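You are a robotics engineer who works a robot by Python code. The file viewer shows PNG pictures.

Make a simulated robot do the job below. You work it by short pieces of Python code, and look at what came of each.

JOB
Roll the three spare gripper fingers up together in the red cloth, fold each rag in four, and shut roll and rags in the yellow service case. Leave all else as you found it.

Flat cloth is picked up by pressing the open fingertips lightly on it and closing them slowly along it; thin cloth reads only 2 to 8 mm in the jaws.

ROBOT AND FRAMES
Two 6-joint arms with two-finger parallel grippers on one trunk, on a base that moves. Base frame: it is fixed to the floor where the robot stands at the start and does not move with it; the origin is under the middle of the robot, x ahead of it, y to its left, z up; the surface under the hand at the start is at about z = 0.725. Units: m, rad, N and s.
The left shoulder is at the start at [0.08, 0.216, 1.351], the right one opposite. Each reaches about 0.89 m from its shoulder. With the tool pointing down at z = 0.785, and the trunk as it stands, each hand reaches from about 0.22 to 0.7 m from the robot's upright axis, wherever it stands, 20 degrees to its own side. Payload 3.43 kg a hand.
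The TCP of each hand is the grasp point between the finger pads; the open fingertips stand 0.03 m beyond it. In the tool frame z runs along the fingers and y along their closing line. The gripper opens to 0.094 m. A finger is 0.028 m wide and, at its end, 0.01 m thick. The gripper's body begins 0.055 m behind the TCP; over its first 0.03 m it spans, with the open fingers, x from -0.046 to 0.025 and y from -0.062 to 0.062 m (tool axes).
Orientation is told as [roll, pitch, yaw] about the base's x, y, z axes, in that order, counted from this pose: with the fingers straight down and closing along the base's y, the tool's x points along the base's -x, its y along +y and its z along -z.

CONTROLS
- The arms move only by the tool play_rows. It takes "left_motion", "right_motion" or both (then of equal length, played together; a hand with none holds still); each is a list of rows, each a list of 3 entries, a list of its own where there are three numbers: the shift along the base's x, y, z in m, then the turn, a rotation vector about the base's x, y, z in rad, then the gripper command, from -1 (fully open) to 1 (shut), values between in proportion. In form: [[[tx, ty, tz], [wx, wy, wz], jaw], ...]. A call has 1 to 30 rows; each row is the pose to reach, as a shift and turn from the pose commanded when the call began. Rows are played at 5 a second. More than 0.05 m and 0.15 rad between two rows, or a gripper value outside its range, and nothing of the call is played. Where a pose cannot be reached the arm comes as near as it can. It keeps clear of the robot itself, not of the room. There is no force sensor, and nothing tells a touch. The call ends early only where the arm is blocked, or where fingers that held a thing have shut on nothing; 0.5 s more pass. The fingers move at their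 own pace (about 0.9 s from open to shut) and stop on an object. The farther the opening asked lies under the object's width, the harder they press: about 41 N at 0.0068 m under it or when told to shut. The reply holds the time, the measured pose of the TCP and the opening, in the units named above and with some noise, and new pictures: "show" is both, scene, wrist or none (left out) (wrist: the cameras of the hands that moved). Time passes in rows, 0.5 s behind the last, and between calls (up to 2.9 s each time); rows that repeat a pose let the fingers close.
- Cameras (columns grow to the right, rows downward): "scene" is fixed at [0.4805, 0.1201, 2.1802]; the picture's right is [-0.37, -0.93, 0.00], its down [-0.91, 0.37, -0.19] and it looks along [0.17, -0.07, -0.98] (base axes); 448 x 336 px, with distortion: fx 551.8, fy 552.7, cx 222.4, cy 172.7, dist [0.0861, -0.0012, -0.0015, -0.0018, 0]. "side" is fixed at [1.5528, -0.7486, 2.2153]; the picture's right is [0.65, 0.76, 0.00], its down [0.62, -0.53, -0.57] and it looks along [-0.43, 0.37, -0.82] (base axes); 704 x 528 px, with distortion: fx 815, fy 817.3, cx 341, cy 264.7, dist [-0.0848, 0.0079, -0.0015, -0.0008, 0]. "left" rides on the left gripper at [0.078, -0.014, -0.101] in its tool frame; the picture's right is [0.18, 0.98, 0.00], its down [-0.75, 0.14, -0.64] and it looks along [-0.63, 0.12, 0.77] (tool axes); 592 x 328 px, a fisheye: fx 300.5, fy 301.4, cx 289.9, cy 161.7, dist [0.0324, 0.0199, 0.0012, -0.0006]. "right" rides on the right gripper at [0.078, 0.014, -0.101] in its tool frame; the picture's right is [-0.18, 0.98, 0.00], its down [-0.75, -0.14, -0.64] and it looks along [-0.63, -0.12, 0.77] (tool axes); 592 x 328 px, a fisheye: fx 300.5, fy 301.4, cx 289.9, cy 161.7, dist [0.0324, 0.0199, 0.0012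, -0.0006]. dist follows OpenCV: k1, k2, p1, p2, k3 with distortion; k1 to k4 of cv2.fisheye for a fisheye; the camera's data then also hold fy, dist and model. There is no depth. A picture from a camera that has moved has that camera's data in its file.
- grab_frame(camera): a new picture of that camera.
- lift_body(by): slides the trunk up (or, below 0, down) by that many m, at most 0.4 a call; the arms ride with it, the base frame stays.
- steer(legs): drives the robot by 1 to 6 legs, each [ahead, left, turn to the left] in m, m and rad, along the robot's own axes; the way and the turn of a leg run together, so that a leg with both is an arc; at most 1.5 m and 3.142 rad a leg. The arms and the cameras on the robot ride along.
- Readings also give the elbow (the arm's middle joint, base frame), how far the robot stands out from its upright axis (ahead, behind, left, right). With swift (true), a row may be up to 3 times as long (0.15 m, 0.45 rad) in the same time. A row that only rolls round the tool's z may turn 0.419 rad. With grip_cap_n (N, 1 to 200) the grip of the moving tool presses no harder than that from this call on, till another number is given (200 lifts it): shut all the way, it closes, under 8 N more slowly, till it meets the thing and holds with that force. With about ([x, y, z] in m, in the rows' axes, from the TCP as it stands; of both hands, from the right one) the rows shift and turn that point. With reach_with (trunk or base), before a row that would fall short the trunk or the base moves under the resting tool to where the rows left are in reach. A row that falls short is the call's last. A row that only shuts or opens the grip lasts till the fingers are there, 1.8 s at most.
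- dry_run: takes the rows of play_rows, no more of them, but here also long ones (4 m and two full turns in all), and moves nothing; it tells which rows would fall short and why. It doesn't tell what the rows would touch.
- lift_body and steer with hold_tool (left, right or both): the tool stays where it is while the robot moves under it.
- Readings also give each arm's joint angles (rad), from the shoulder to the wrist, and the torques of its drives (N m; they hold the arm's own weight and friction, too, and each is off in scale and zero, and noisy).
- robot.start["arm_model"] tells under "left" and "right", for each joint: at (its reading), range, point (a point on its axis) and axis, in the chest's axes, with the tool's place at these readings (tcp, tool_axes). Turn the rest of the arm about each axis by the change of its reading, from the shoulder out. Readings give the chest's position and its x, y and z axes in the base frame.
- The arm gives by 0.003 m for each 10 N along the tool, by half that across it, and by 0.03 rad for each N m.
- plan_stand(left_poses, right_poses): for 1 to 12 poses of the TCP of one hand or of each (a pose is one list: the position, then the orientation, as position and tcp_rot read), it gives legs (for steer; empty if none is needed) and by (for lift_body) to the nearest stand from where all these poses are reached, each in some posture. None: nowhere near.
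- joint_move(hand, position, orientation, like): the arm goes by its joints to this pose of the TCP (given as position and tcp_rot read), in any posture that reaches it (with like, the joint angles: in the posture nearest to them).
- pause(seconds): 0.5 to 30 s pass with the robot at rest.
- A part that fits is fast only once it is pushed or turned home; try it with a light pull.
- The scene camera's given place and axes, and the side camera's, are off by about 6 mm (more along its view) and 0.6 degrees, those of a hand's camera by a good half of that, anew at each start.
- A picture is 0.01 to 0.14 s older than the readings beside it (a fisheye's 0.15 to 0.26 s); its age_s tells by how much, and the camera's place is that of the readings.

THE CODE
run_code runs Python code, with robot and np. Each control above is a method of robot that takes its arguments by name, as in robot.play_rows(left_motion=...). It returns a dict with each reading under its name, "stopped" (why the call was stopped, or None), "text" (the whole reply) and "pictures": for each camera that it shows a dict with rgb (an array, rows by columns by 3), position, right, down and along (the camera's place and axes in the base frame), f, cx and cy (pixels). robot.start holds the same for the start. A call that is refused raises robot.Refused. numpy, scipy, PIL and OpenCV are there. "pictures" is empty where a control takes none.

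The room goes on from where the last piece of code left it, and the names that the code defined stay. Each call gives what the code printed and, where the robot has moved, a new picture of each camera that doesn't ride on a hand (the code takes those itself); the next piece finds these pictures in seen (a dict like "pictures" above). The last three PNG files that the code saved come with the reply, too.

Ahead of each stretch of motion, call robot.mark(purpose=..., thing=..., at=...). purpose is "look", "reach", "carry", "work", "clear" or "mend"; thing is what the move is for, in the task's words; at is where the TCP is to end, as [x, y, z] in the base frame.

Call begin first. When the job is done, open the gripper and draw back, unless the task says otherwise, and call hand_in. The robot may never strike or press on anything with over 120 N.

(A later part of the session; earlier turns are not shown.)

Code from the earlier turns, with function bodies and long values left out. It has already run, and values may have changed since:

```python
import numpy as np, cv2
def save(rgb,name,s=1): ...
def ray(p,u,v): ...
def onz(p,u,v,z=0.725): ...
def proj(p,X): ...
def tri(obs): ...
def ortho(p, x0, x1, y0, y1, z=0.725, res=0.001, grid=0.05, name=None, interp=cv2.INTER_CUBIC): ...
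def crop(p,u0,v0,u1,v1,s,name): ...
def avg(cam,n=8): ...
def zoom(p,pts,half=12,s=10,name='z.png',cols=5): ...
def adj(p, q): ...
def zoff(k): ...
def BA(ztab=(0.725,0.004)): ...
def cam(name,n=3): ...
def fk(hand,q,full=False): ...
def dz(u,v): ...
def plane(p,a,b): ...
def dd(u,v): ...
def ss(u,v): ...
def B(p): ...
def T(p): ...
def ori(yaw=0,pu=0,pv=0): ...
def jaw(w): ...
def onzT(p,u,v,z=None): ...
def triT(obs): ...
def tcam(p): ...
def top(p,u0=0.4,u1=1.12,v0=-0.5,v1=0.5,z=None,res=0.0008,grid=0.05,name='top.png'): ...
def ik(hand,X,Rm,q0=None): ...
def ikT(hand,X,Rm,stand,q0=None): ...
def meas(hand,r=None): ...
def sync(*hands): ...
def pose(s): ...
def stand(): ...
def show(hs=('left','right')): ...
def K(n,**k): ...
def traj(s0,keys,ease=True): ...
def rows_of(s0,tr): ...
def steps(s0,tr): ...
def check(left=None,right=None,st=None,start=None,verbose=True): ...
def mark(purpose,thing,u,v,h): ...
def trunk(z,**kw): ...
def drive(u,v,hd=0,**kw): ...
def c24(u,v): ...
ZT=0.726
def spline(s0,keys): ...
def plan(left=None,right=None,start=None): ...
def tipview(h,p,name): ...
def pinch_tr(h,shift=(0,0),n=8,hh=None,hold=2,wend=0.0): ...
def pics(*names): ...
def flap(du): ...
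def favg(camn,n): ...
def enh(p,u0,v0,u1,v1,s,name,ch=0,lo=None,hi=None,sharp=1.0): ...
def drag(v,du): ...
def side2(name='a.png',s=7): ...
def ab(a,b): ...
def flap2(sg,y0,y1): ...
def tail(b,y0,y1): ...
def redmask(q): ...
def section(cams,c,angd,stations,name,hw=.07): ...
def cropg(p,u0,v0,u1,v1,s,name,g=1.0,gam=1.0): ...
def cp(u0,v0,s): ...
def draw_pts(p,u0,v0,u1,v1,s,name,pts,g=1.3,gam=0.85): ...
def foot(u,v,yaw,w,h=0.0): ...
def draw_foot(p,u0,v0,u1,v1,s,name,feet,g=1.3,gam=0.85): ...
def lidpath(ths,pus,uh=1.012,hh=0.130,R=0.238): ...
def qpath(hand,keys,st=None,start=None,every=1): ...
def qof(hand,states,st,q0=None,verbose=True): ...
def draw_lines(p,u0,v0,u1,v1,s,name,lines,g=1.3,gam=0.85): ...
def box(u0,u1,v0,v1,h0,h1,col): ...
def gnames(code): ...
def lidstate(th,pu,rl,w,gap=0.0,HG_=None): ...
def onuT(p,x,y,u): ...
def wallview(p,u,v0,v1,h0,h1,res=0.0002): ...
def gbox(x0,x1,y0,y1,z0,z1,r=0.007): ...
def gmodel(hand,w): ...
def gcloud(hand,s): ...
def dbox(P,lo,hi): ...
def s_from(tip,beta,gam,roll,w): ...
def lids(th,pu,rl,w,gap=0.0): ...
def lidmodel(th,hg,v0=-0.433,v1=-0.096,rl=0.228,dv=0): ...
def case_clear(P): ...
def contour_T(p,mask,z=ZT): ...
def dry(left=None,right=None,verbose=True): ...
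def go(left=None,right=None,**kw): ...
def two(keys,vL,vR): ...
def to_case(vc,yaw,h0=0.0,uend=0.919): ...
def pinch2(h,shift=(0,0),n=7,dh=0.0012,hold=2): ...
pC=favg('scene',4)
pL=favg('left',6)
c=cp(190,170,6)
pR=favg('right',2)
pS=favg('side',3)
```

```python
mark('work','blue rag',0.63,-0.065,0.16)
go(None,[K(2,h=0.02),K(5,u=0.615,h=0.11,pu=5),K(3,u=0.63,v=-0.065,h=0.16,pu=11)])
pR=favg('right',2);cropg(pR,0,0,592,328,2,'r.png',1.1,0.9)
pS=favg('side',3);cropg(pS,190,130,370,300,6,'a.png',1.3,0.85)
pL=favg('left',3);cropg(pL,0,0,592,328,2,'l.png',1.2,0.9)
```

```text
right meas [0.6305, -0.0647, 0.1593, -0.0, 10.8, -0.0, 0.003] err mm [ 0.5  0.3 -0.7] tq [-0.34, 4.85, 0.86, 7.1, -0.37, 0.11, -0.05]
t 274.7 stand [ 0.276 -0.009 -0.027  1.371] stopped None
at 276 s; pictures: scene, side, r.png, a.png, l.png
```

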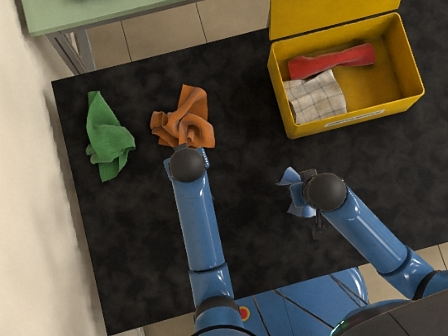

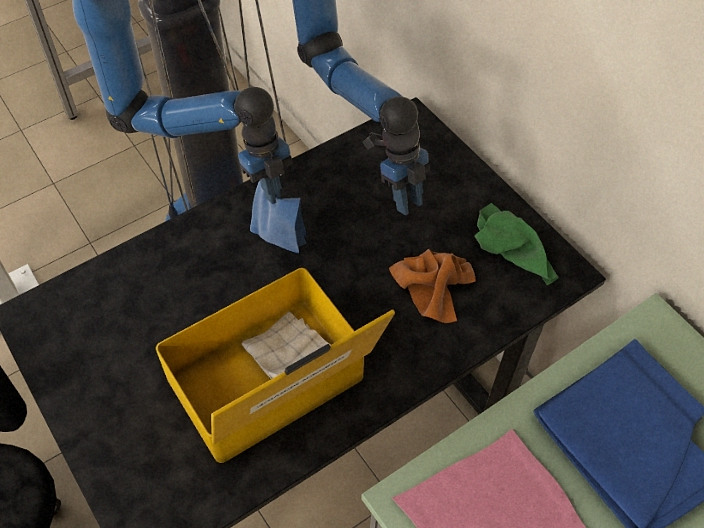

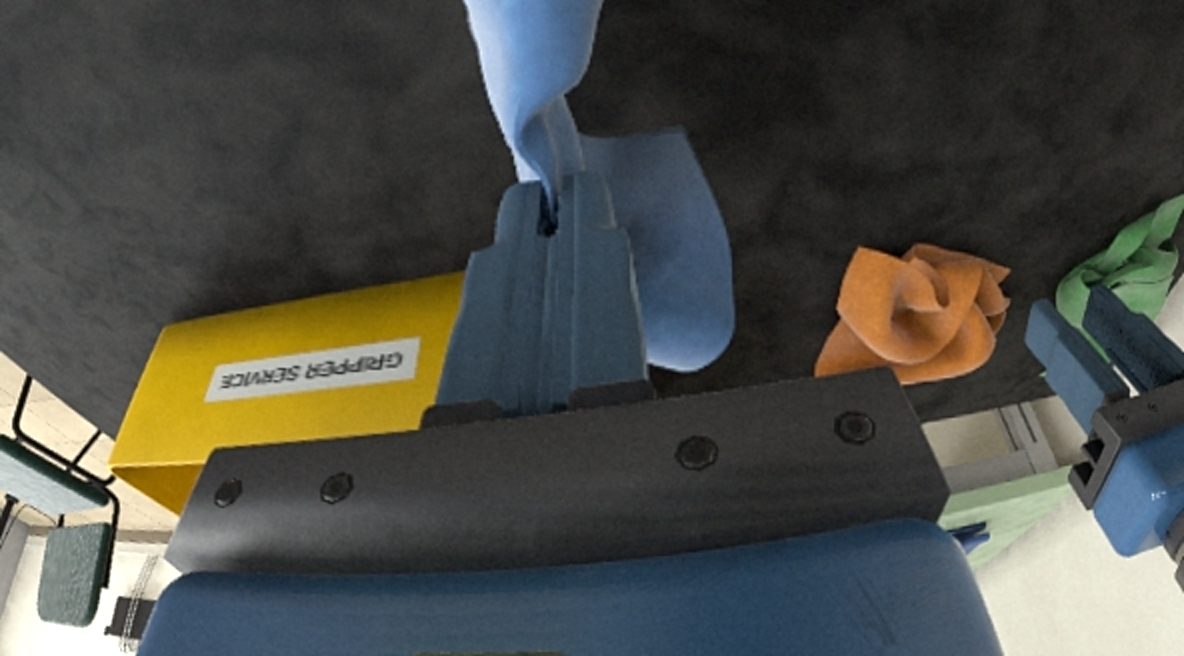

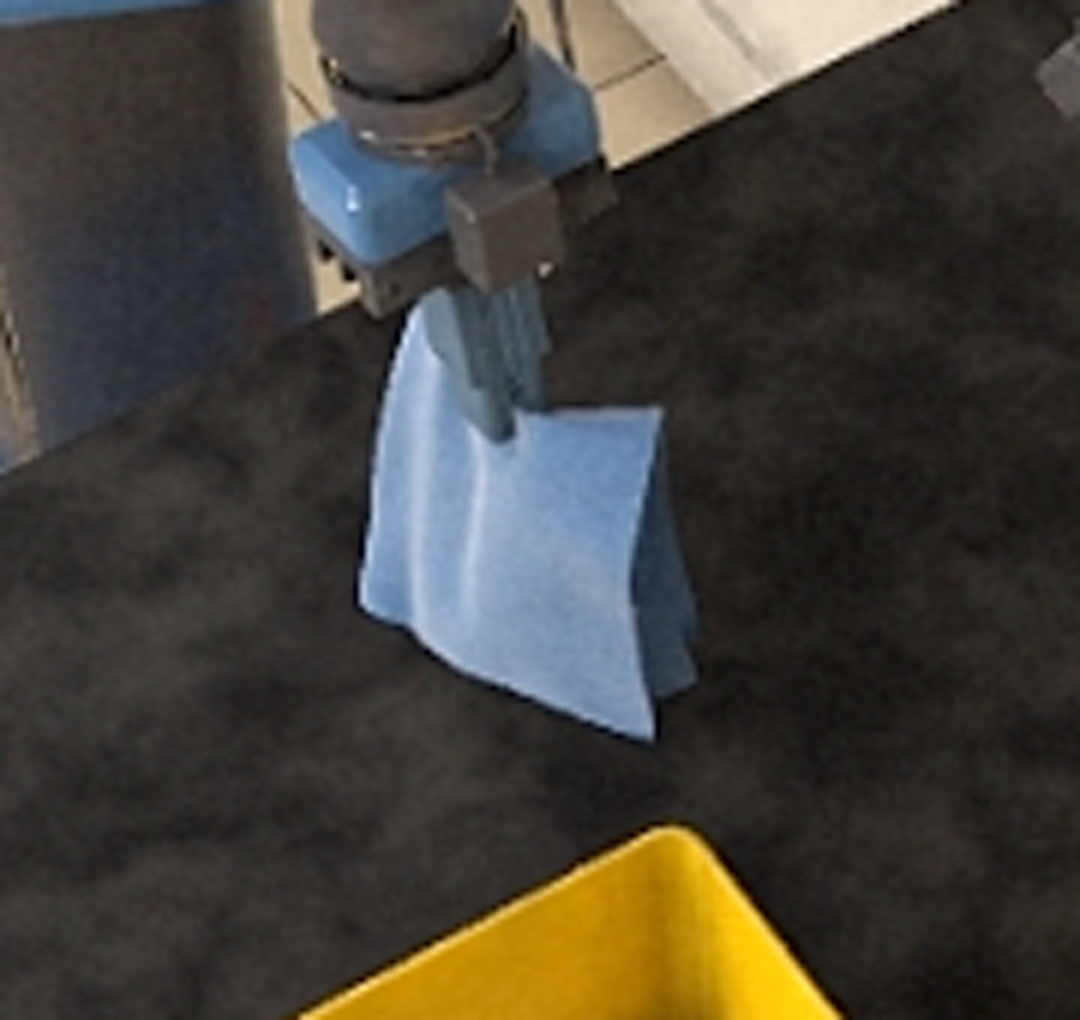

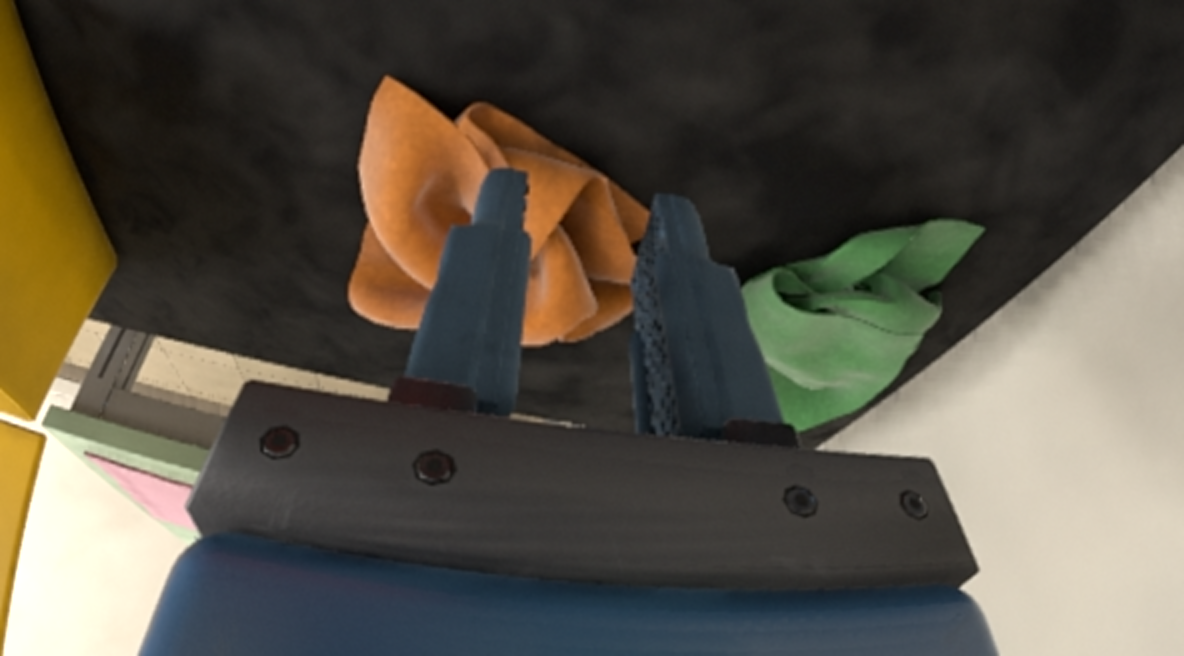

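```python
pC=favg('scene',10)
top(pC,0.75,1.06,-0.47,-0.07,z=ZT+0.015,res=0.0004,grid=0.025,name='top.png')
A=[K(6,u=0.675,v=-0.24,h=0.185,yaw=-48,pu=14),K(5,u=0.725,v=-0.342,h=0.19,yaw=-88,pu=14),K(2,u=0.78,v=-0.347,h=0.188,yaw=-90,pu=13),K(2,u=0.835,h=0.168,pu=11),K(2,u=0.877,h=0.122,pu=9)]
Bk=[K(2,u=0.903,h=0.078,pu=8),K(2,u=0.92,h=0.044,pu=7),K(2,u=0.933,h=0.018,pu=6)]
print(check(None,A+Bk));print(dry(None,A+Bk))
tr,n=plan(None,A+Bk)
print([round(min(case_clear(np.vstack(gcloud('right',s))),1),3) for s in tr['right']])
```

```text
right rows 27 step 0.029 0.148 unreach [26] 0.0043 elbowq 0.22..2.31 wristq -1.89 roll 0.59..1.34 elbow zmin 1.01 vmax -0.22
False
dry: right hand would fall short: row 27 (row 27: the arm is stretched; short by 0.006 m and 0.0 rad; the last pose is in reach with the trunk moved by -0.15 m; with reach_with the robot looks for a place from which the rows are in reach)
False
[np.float64(0.143), np.float64(0.137), np.float64(0.132), np.float64(0.127), np.float64(0.122), np.float64(0.117), np.float64(0.112), np.float64(0.107), np.float64(0.103), np.float64(0.098), np.float64(0.093), np.float64(0.087), np.float64(0.079), np.float64(0.067), np.float64(0.058), np.float64(0.05), np.float64(0.045), np.float64(0.048), np.float64(0.055), np.float64(0.064), np.float64(0.055), np.float64(0.048), np.float64(0.039), np.float64(0.035), np.float64(0.035), np.float64(0.035), np.float64(0.031)]
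at 276 s; pictures: scene, side, top.png
```

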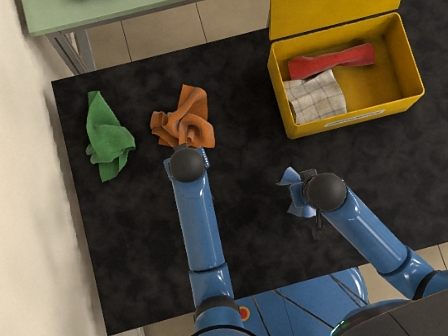

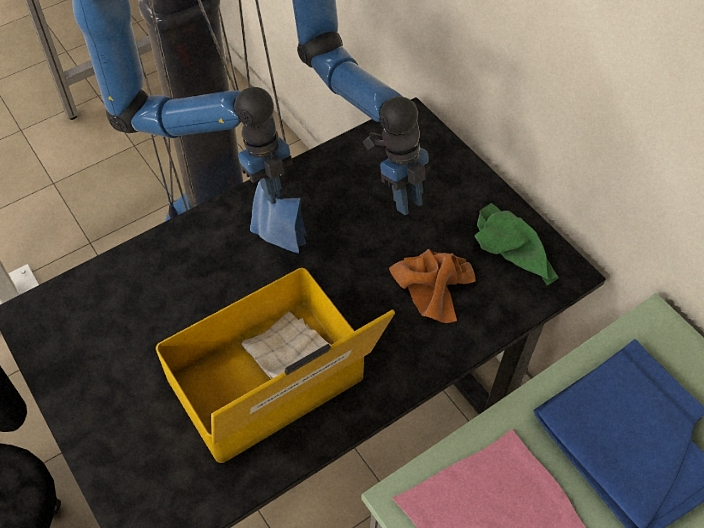

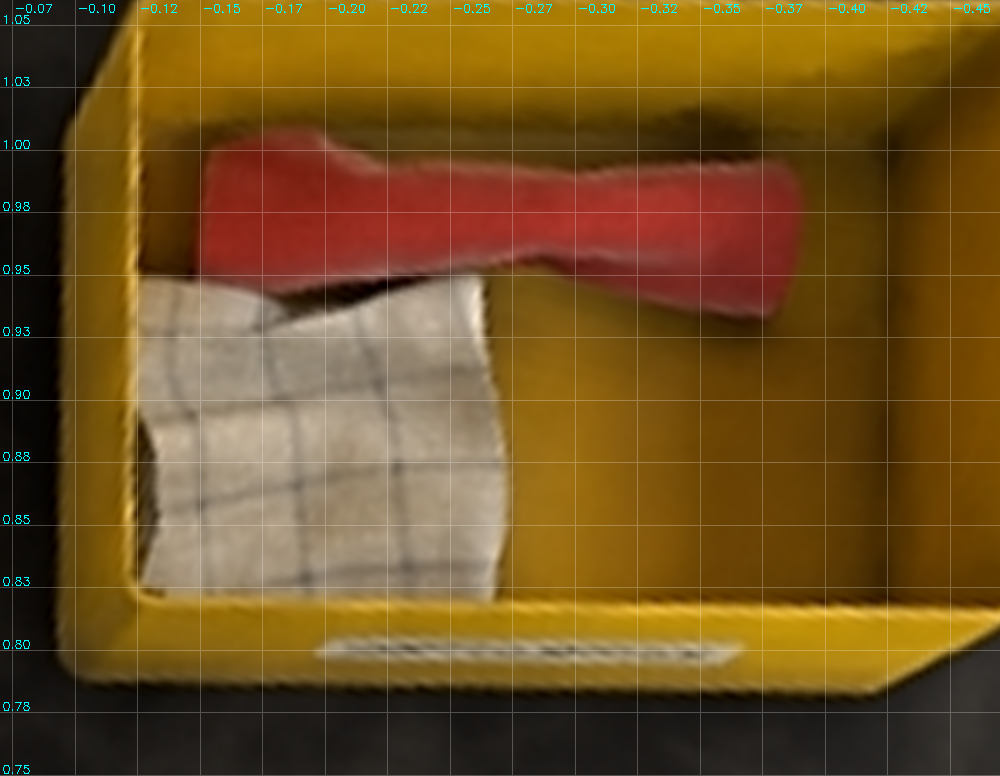

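```python
A=[K(6,u=0.675,v=-0.24,h=0.185,yaw=-48,pu=14),K(5,u=0.725,v=-0.342,h=0.19,yaw=-88,pu=14),K(2,u=0.78,v=-0.347,h=0.188,yaw=-90,pu=14),K(2,u=0.835,h=0.168,pu=14),K(2,u=0.877,h=0.122,pu=14)]
Bk=[K(2,u=0.903,h=0.078,pu=14),K(2,u=0.918,h=0.046,pu=14),K(2,u=0.928,h=0.021,pu=14)]
print(check(None,A+Bk));print(dry(None,A+Bk))
tr,n=plan(None,A+Bk)
print([float(round(min(case_clear(np.vstack(gcloud('right',s))),1),3)) for s in tr['right']])
```

```text
right rows 27 step 0.029 0.148 unreach [] 0.0 elbowq 0.73..2.31 wristq -1.89 roll 0.59..1.32 elbow zmin 1.01 vmax -0.22
True
dry: every row is in reach
True
[0.143, 0.137, 0.132, 0.127, 0.122, 0.117, 0.112, 0.107, 0.103, 0.098, 0.093, 0.087, 0.079, 0.067, 0.058, 0.05, 0.045, 0.048, 0.053, 0.06, 0.045, 0.039, 0.037, 0.035, 0.035, 0.035, 0.035]
at 276 s; pictures: scene, side
```

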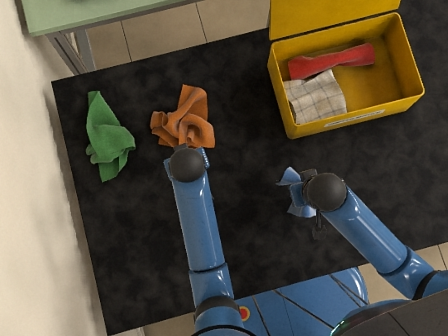

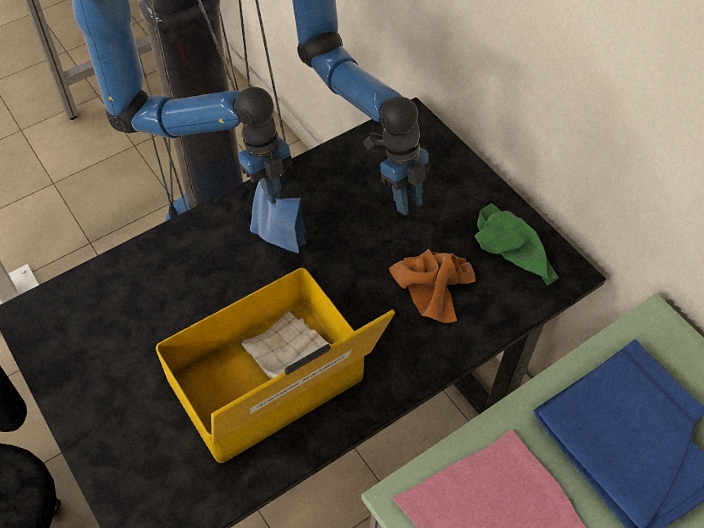

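```python
mark('carry','blue rag',0.928,-0.347,0.021)
go(None,A+Bk)
pR=favg('right',2);cropg(pR,0,0,592,328,2,'r.png',1.1,0.9)
pS=favg('side',3);cropg(pS,150,250,400,470,4,'a.png',1.3,0.85)
```

```text
right meas [0.9281, -0.3467, 0.0203, -89.8, 13.9, 0.2, 0.003] err mm [ 0.1  0.3 -0.7] tq [-0.09, 16.18, 0.71, 6.62, -0.12, 0.19, 0.0]
t 282.3 stand [ 0.276 -0.009 -0.027  1.371] stopped None
at 282 s; pictures: scene, side, r.png, a.png
```

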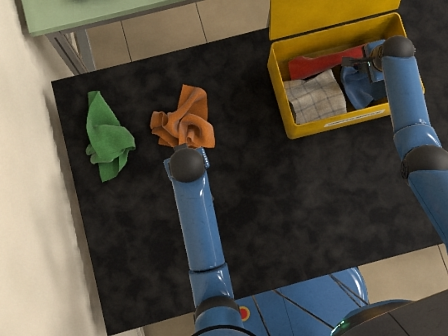

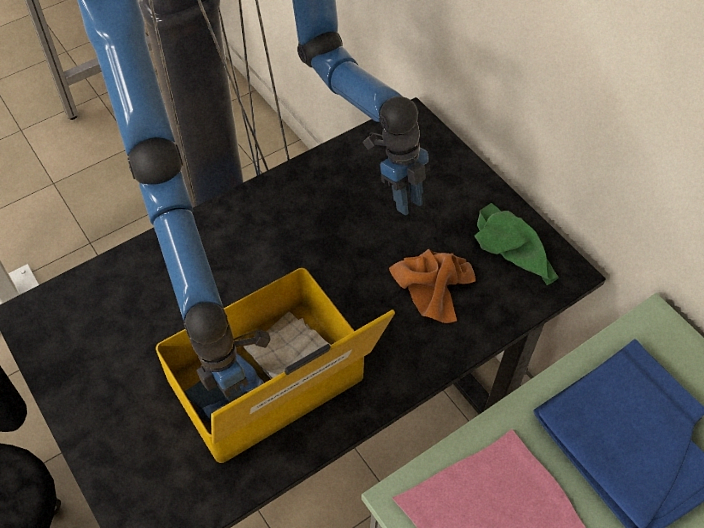

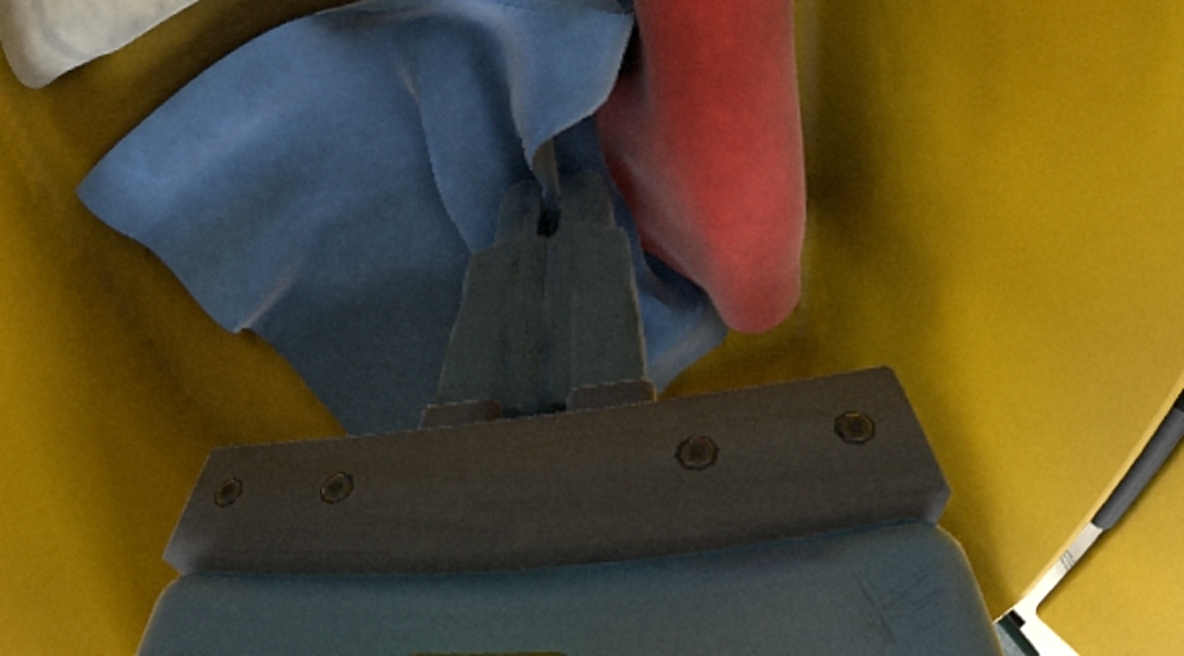

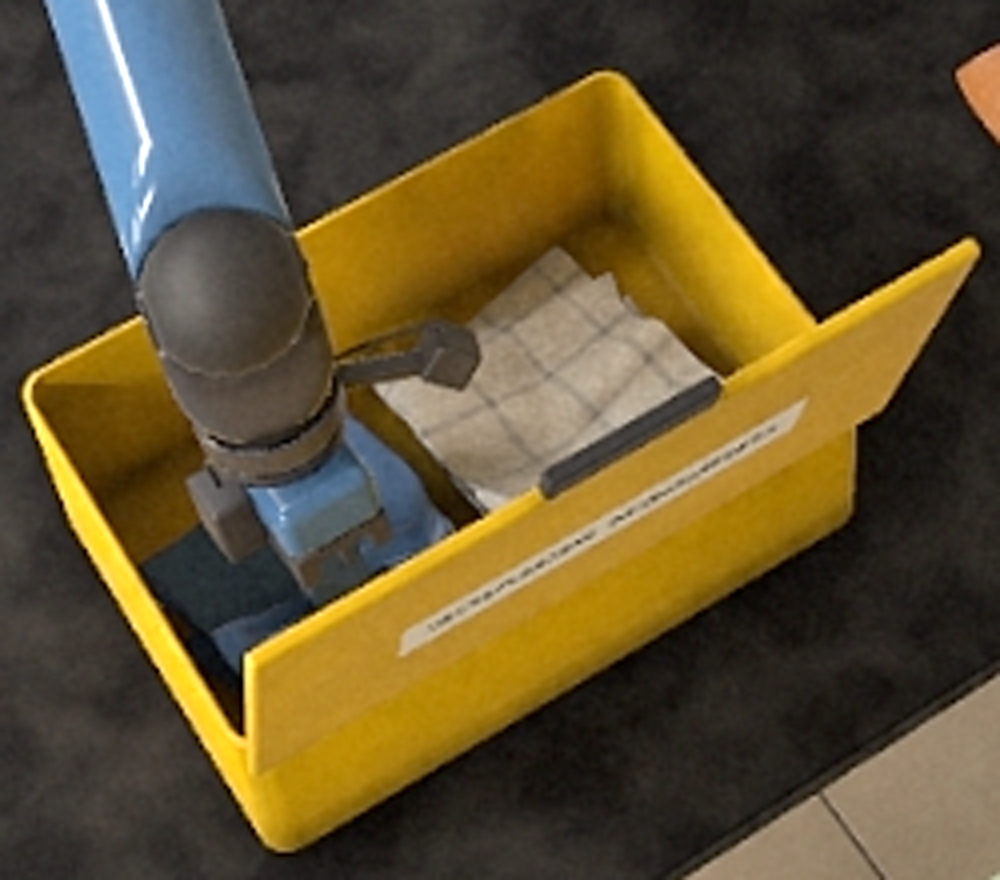

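```python
pR=favg('right',8);cropg(pR,0,0,400,230,3,'r.png',1.8,0.8)
for xy in [(80,190),(235,332),(345,430),(250,45),(725,335),(635,15)]:
    print(xy,np.round(onzT(pR,xy[0]/2-.25,xy[1]/2-.25,ZT+0.01),4))
pC=favg('scene',10)
top(pC,0.75,1.06,-0.47,-0.07,z=ZT+0.015,res=0.0004,grid=0.025,name='top.png')
```

```text
(80, 190) [ 0.807  -0.2973  0.736 ]
(235, 332) [ 0.8263 -0.3548  0.736 ]
(345, 430) [ 0.8401 -0.405   0.736 ]
(250, 45) [ 0.8679 -0.2819  0.736 ]
(725, 335) [ 0.9764 -0.4153  0.736 ]
(635, 15) [ 0.9588 -0.3017  0.736 ]
at 282 s; pictures: r.png, top.png
```

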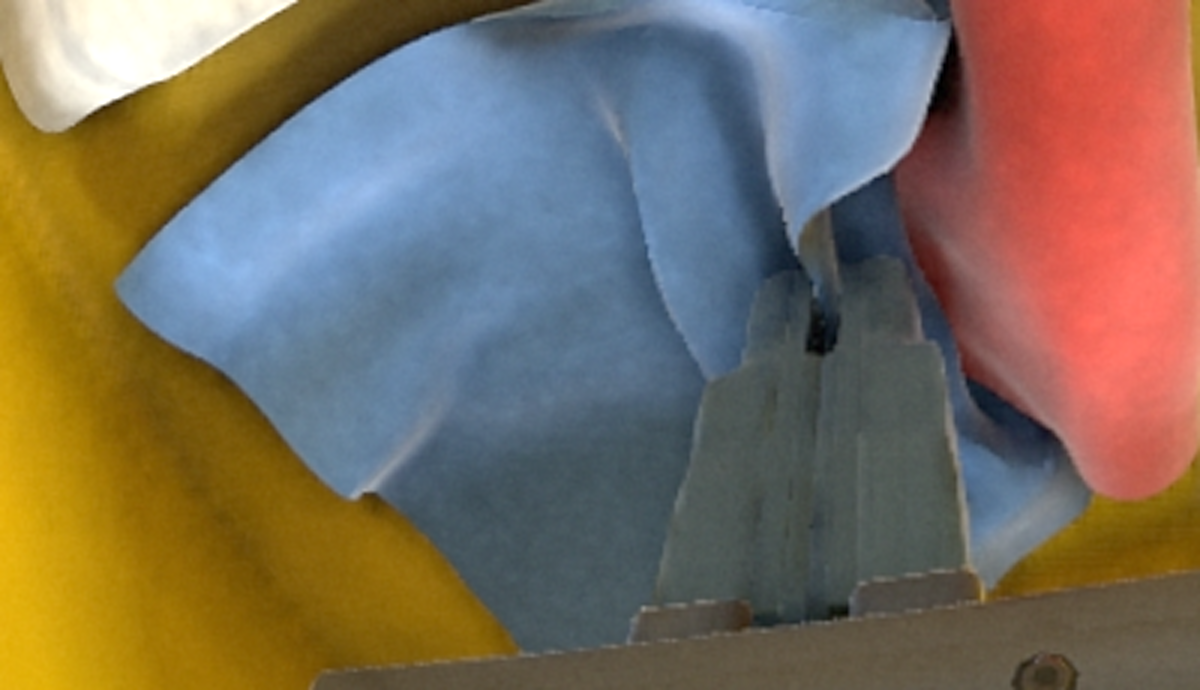

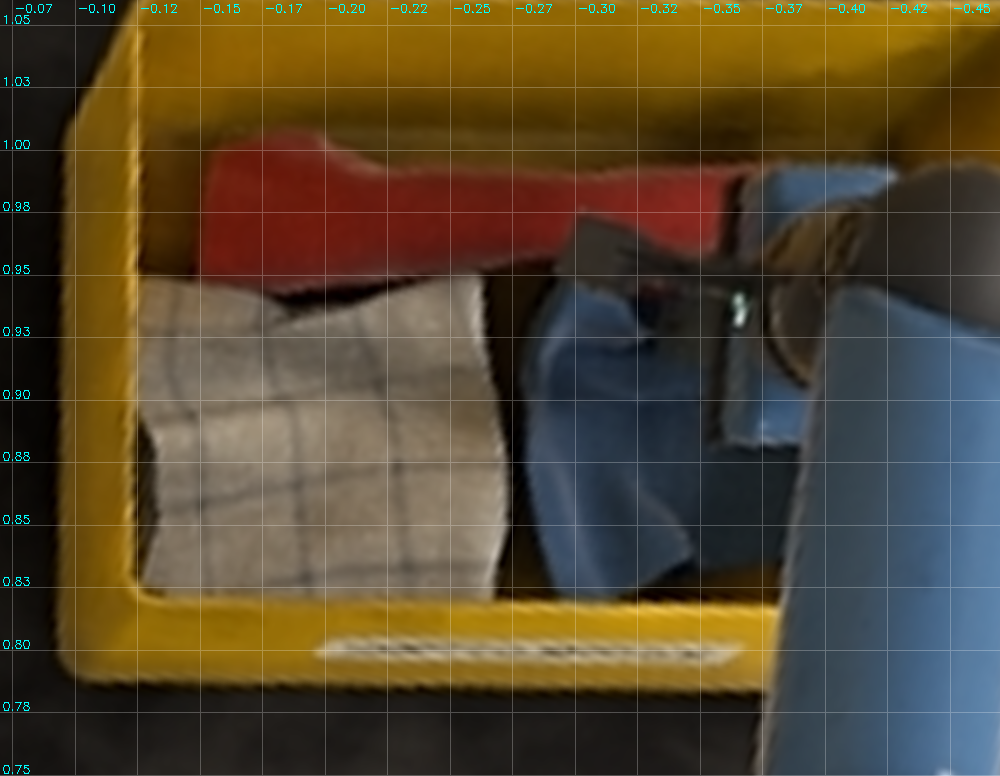

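```python
Rk=[K(2,u=0.936,h=0.04,pu=16),K(2,u=0.96,h=0.044,pu=19)]
print(check(None,Rk),dry(None,Rk))
tr,n=plan(None,Rk)
print([float(round(min(case_clear(np.vstack(gcloud('right',s))),1),3)) for s in tr['right']])
mark('carry','blue rag',0.96,-0.347,0.044)
go(None,Rk)
pR=favg('right',6);cropg(pR,0,0,450,230,3,'r.png',1.6,0.8)
pC=favg('scene',10)
top(pC,0.75,1.06,-0.47,-0.07,z=ZT+0.015,res=0.0004,grid=0.025,name='top.png')
```

```text
right rows 4 step 0.012 0.029 unreach [] 0.0 elbowq 0.74..0.84 wristq -1.13 roll 1.31..1.32 elbow zmin 1.08 vmax -0.28
dry: every row is in reach
True True
[0.035, 0.035, 0.035, 0.027]
right meas [0.9597, -0.3467, 0.0433, -89.8, 19.1, 0.2, 0.003] err mm [-0.3  0.3 -0.7] tq [0.55, 17.82, 0.69, 6.67, 0.09, 0.55, -0.07]
t 283.9 stand [ 0.275 -0.009 -0.027  1.371] stopped None
at 284 s; pictures: scene, side, r.png, top.png
```

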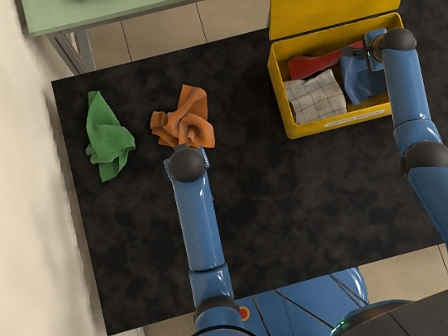

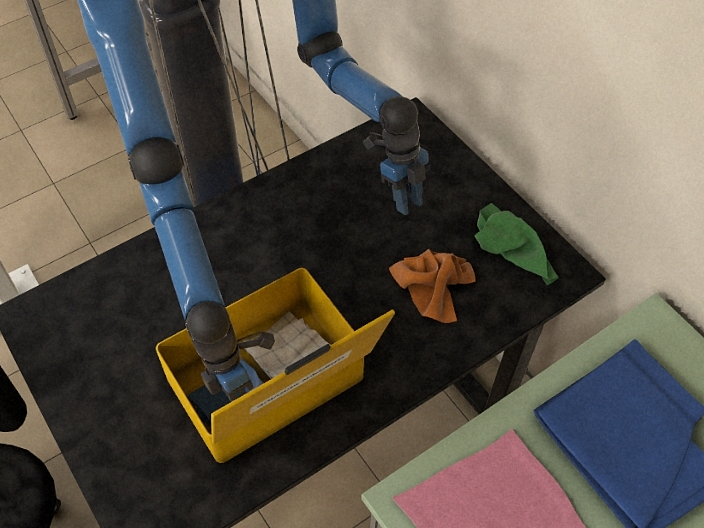

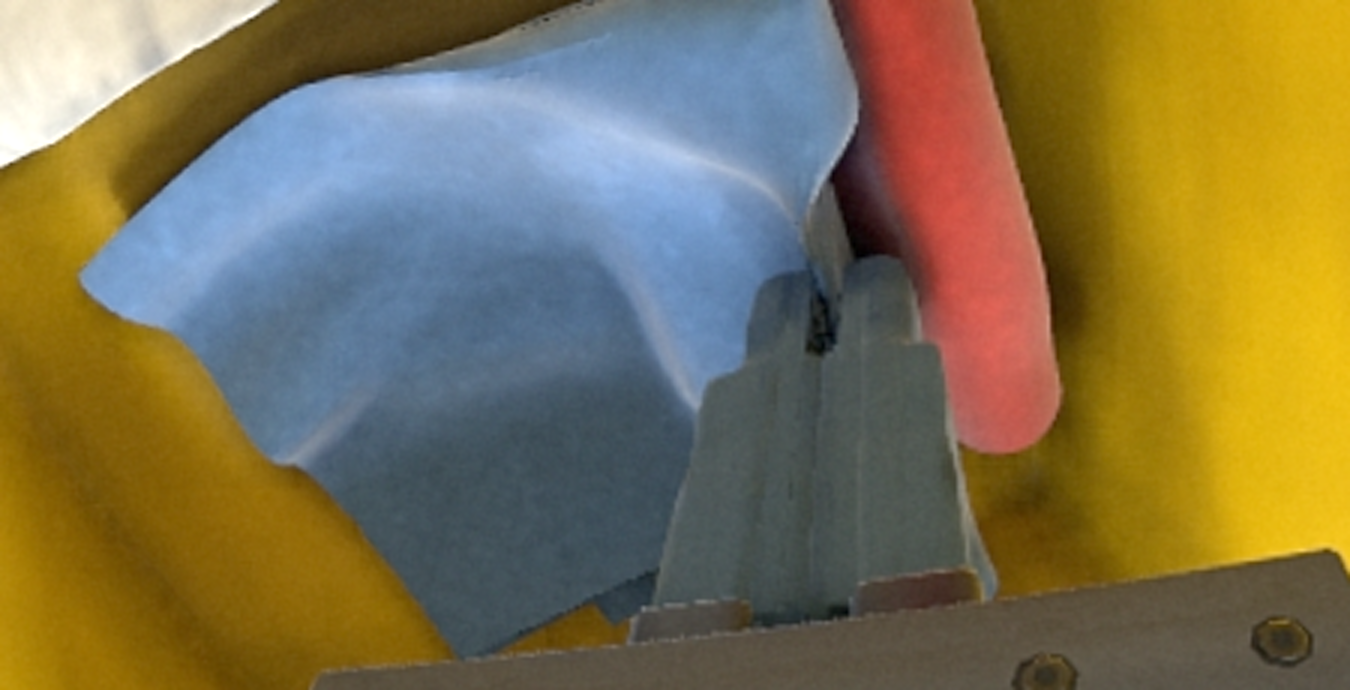

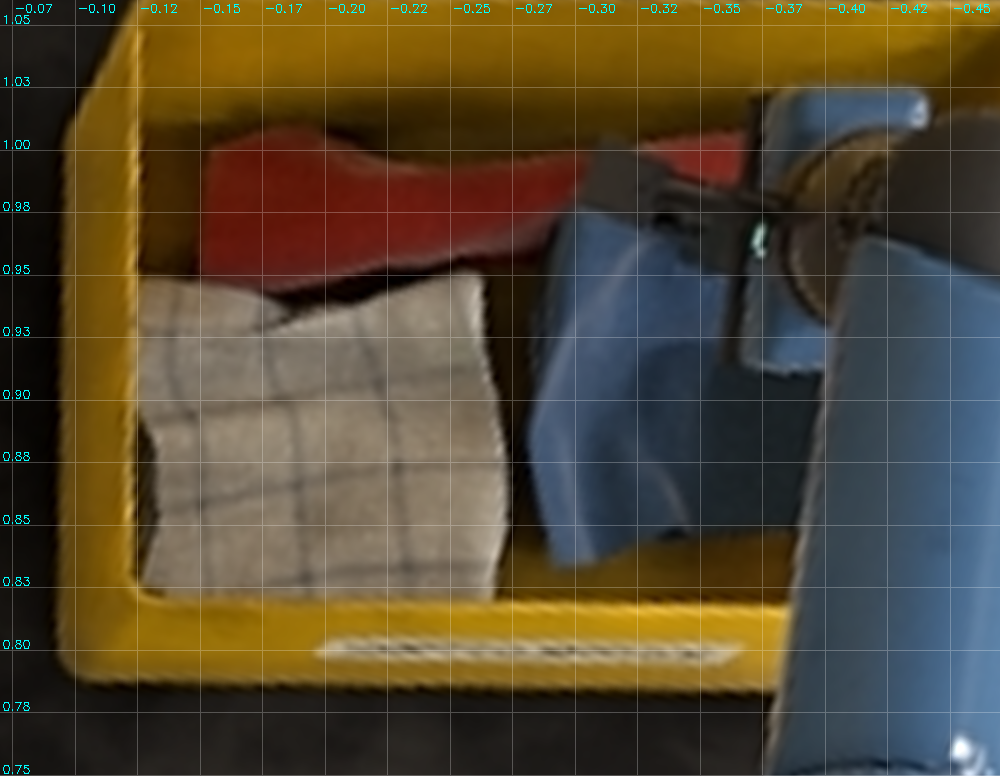

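```python
c=cp(0,0,3)
for xy in [(80,278),(280,465),(462,658),(598,608),(622,625),(655,572),(995,590),(828,2)]:
    print(xy,np.round(onzT(pR,*c(*xy),ZT+0.008),4))
pR=favg('right',16);cropg(pR,100,150,260,240,8,'r.png',2.4,0.8)
pS=favg('side',16);cropg(pS,170,350,290,440,9,'a.png',2.2,0.8)
```

```text
(80, 278) [ 0.8246 -0.295   0.734 ]
(280, 465) [ 0.8412 -0.3493  0.734 ]
(462, 658) [ 0.8514 -0.4177  0.734 ]
(598, 608) [ 0.8898 -0.4177  0.734 ]
(622, 625) [ 0.8931 -0.4259  0.734 ]
(655, 572) [ 0.9069 -0.4132  0.734 ]
(995, 590) [ 0.9928 -0.4649  0.734 ]
(828, 2) [ 0.9782 -0.2981  0.734 ]
at 284 s; pictures: r.png, a.png
```

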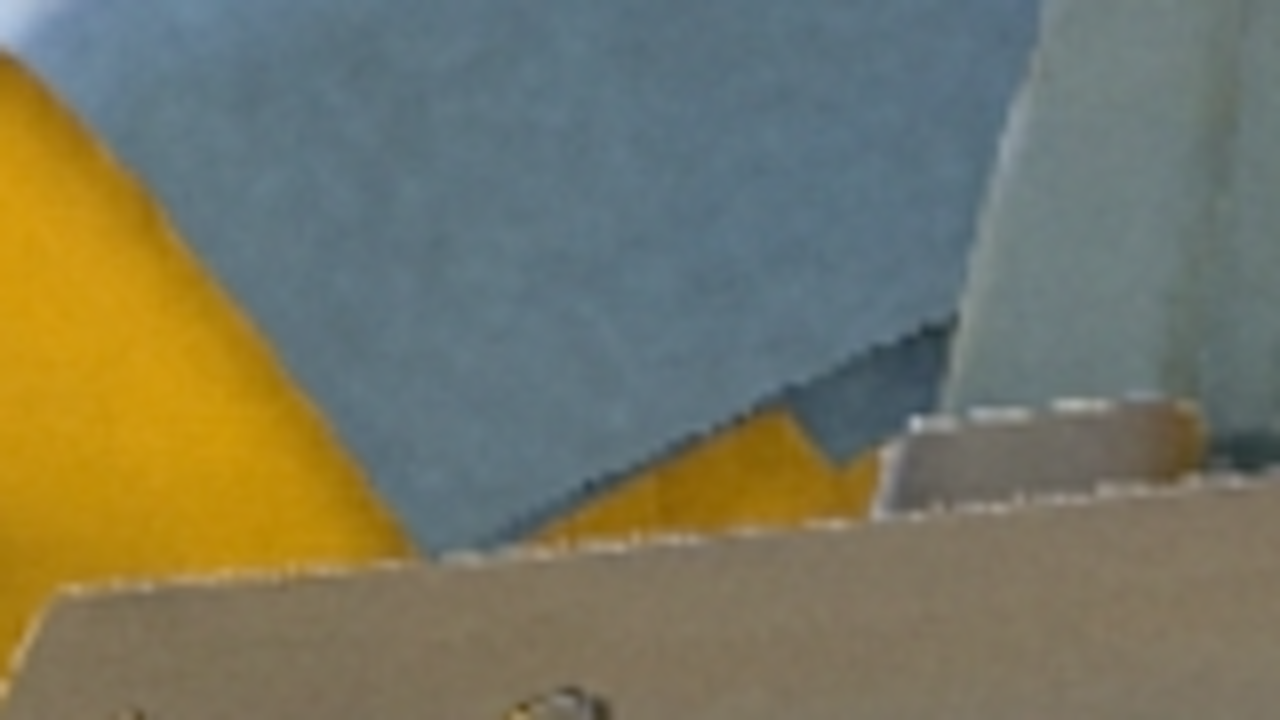

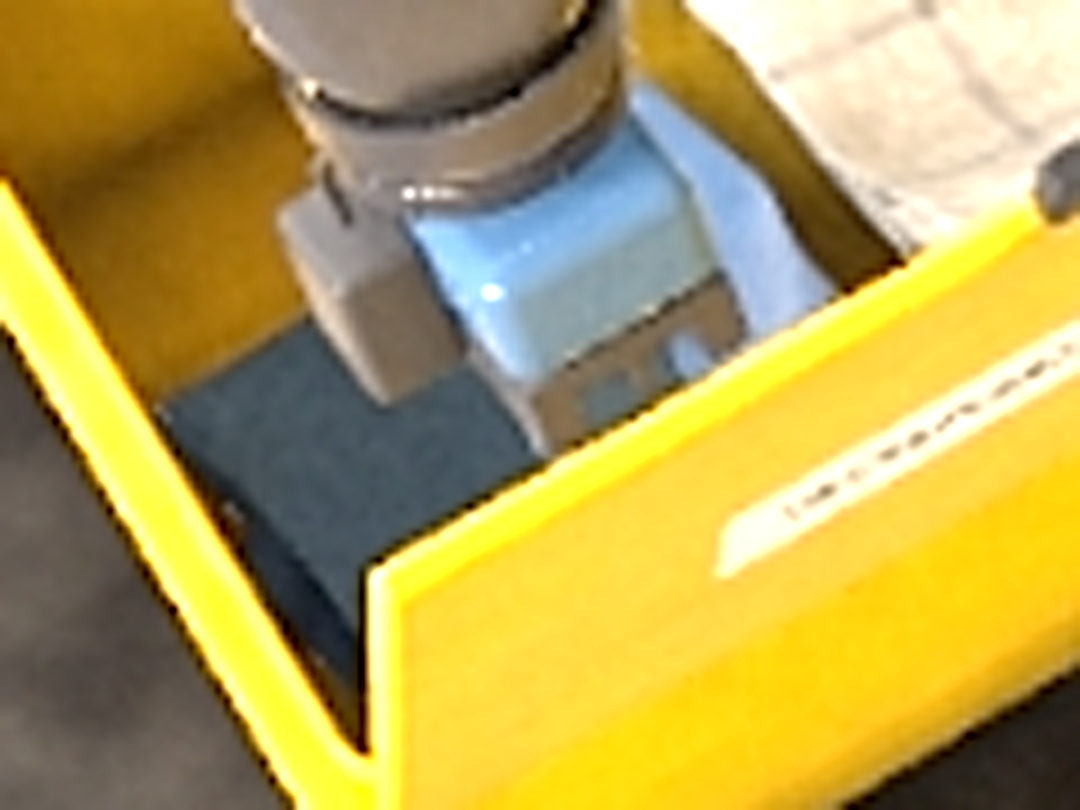

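```python
A=[K(2,u=0.93,h=0.078,pu=16),K(3,u=0.86,h=0.14,pu=11),K(2,u=0.81,h=0.162,pu=7),K(2,u=0.795,h=0.156,pu=4),K(2,u=0.798,h=0.139,pu=3)]
Bk=[K(1,u=0.81,h=0.124,pu=3),K(1,u=0.827,h=0.107,pu=4),K(2,u=0.865,h=0.075,pu=7),K(2,u=0.915,h=0.05,pu=13),K(2,u=0.955,h=0.043,pu=18)]
print(check(None,A+Bk),dry(None,A+Bk))
tr,n=plan(None,A+Bk)
print([float(round(min(case_clear(np.vstack(gcloud('right',s))),1),3)) for s in tr['right']])
```

```text
right rows 19 step 0.033 0.056 unreach [] 0.0 elbowq 0.75..1.70 wristq -1.89 roll 1.30..1.33 elbow zmin 1.03 vmax -0.26
dry: every row is in reach
True True
[0.035, 0.041, 0.055, 0.064, 0.052, 0.035, 0.029, 0.027, 0.023, 0.017, 0.006, 0.006, 0.014, 0.025, 0.022, 0.028, 0.035, 0.035, 0.03]
at 284 s; pictures: scene, side
```

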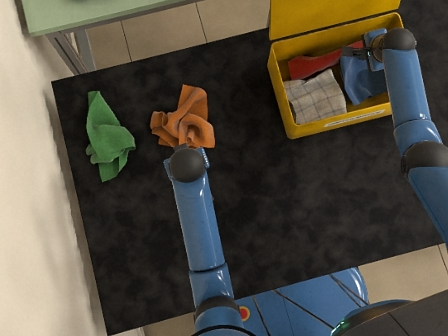

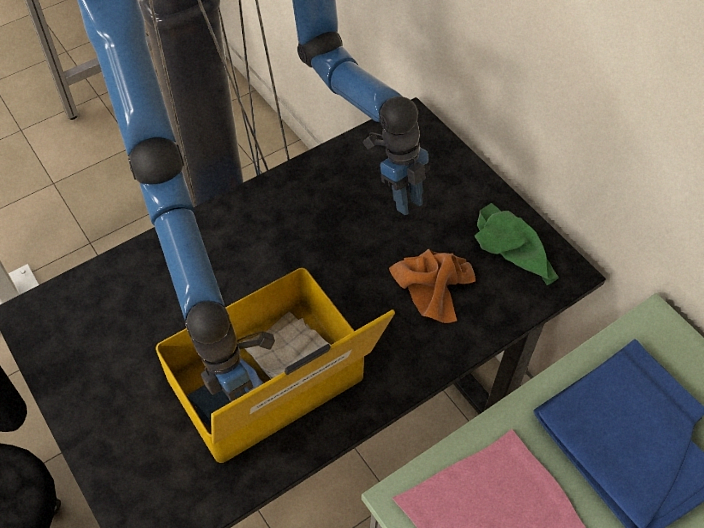

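```python
mark('mend','blue rag',0.798,-0.347,0.139)
go(None,A)
pR=favg('right',4);cropg(pR,0,0,592,328,2,'r.png',1.4,0.85)
pS=favg('side',8);cropg(pS,140,300,300,440,7,'a.png',1.8,0.8)
```

```text
right meas [0.7983, -0.347, 0.1382, -89.7, 3.4, 0.1, 0.003] err mm [ 0.3 -0.  -0.8] tq [0.51, 12.37, 0.79, 7.1, -0.07, 0.03, -0.11]
t 286.4 stand [ 0.276 -0.009 -0.027  1.371] stopped None
at 289 s; pictures: scene, side, r.png, a.png
```

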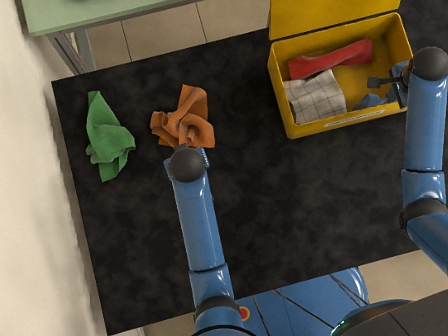

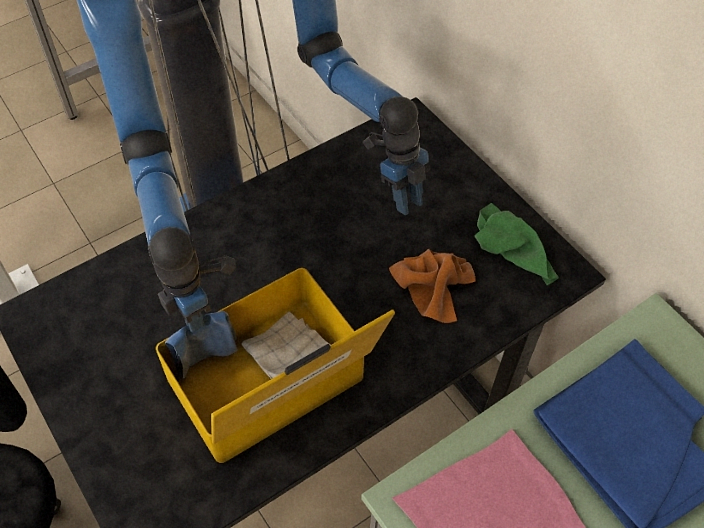

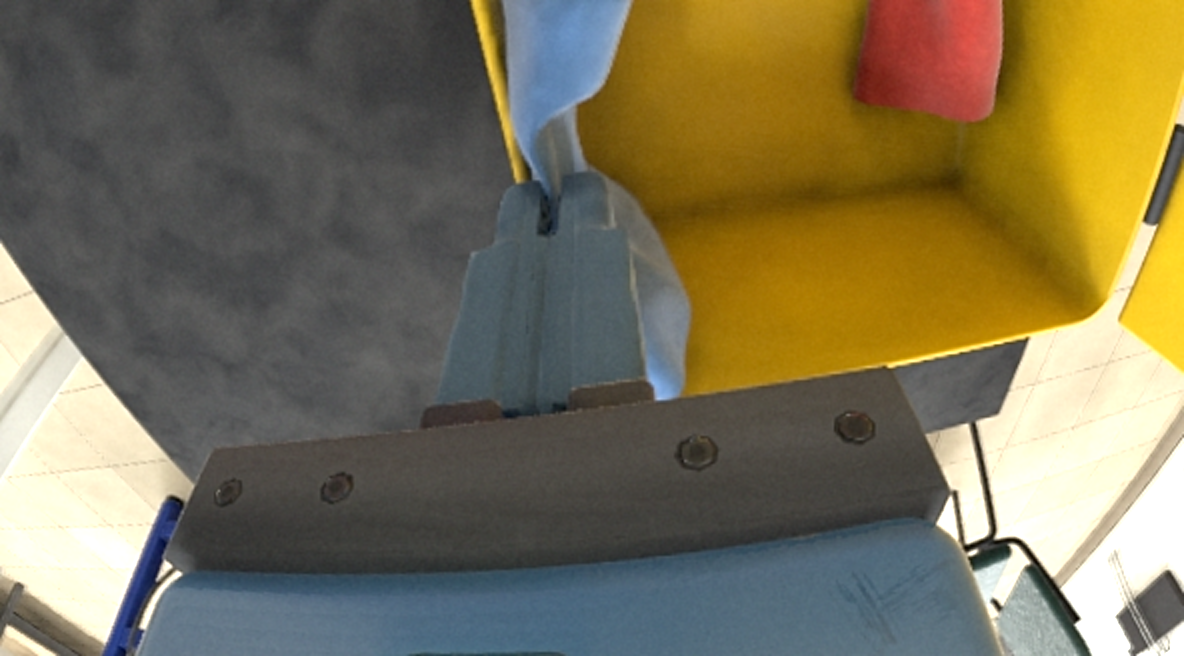

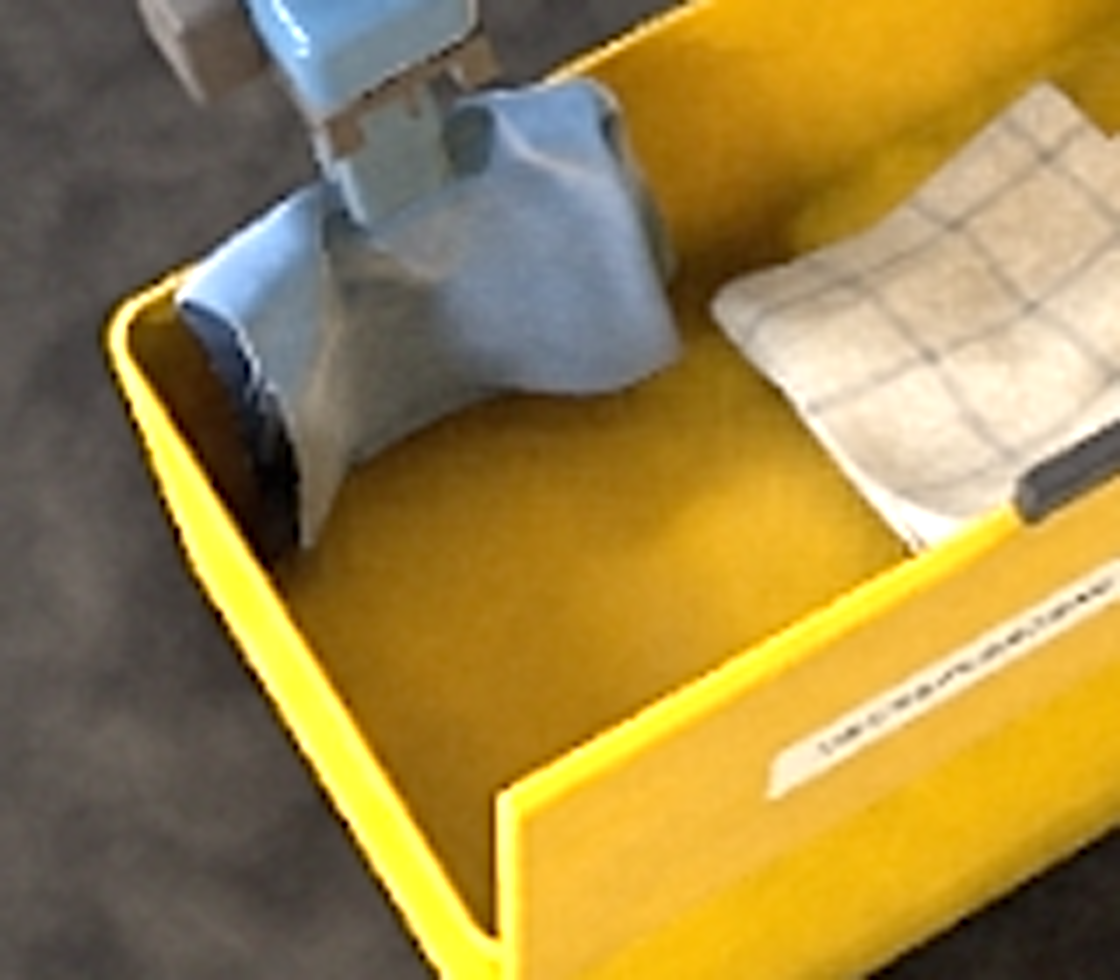

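```python
c=cp(140,300,7)
pC=favg('scene',8);cropg(pC,340,70,420,125,14,'b.png',1.6,0.8)
for xy in [(305,548),(350,465),(500,392),(600,392),(682,352)]:
    print(xy,[np.round(onzT(pS,*c(*xy),ZT+z)[:2],3) for z in (0.005,0.015,0.03)])
print([np.round(onzT(pS,*c(*xy),ZT+0.135)[:2],3) for xy in [(178,298),(610,90)]])
```

```text
(305, 548) [array([ 0.81 , -0.404]), array([ 0.815, -0.405]), array([ 0.824, -0.407])]
(350, 465) [array([ 0.793, -0.38 ]), array([ 0.799, -0.382]), array([ 0.807, -0.384])]
(500, 392) [array([ 0.797, -0.332]), array([ 0.802, -0.333]), array([ 0.811, -0.336])]
(600, 392) [array([ 0.813, -0.307]), array([ 0.819, -0.309]), array([ 0.827, -0.312])]
(682, 352) [array([ 0.815, -0.28 ]), array([ 0.821, -0.282]), array([ 0.829, -0.285])]
[array([ 0.794, -0.412]), array([ 0.803, -0.281])]
at 289 s; pictures: b.png
```

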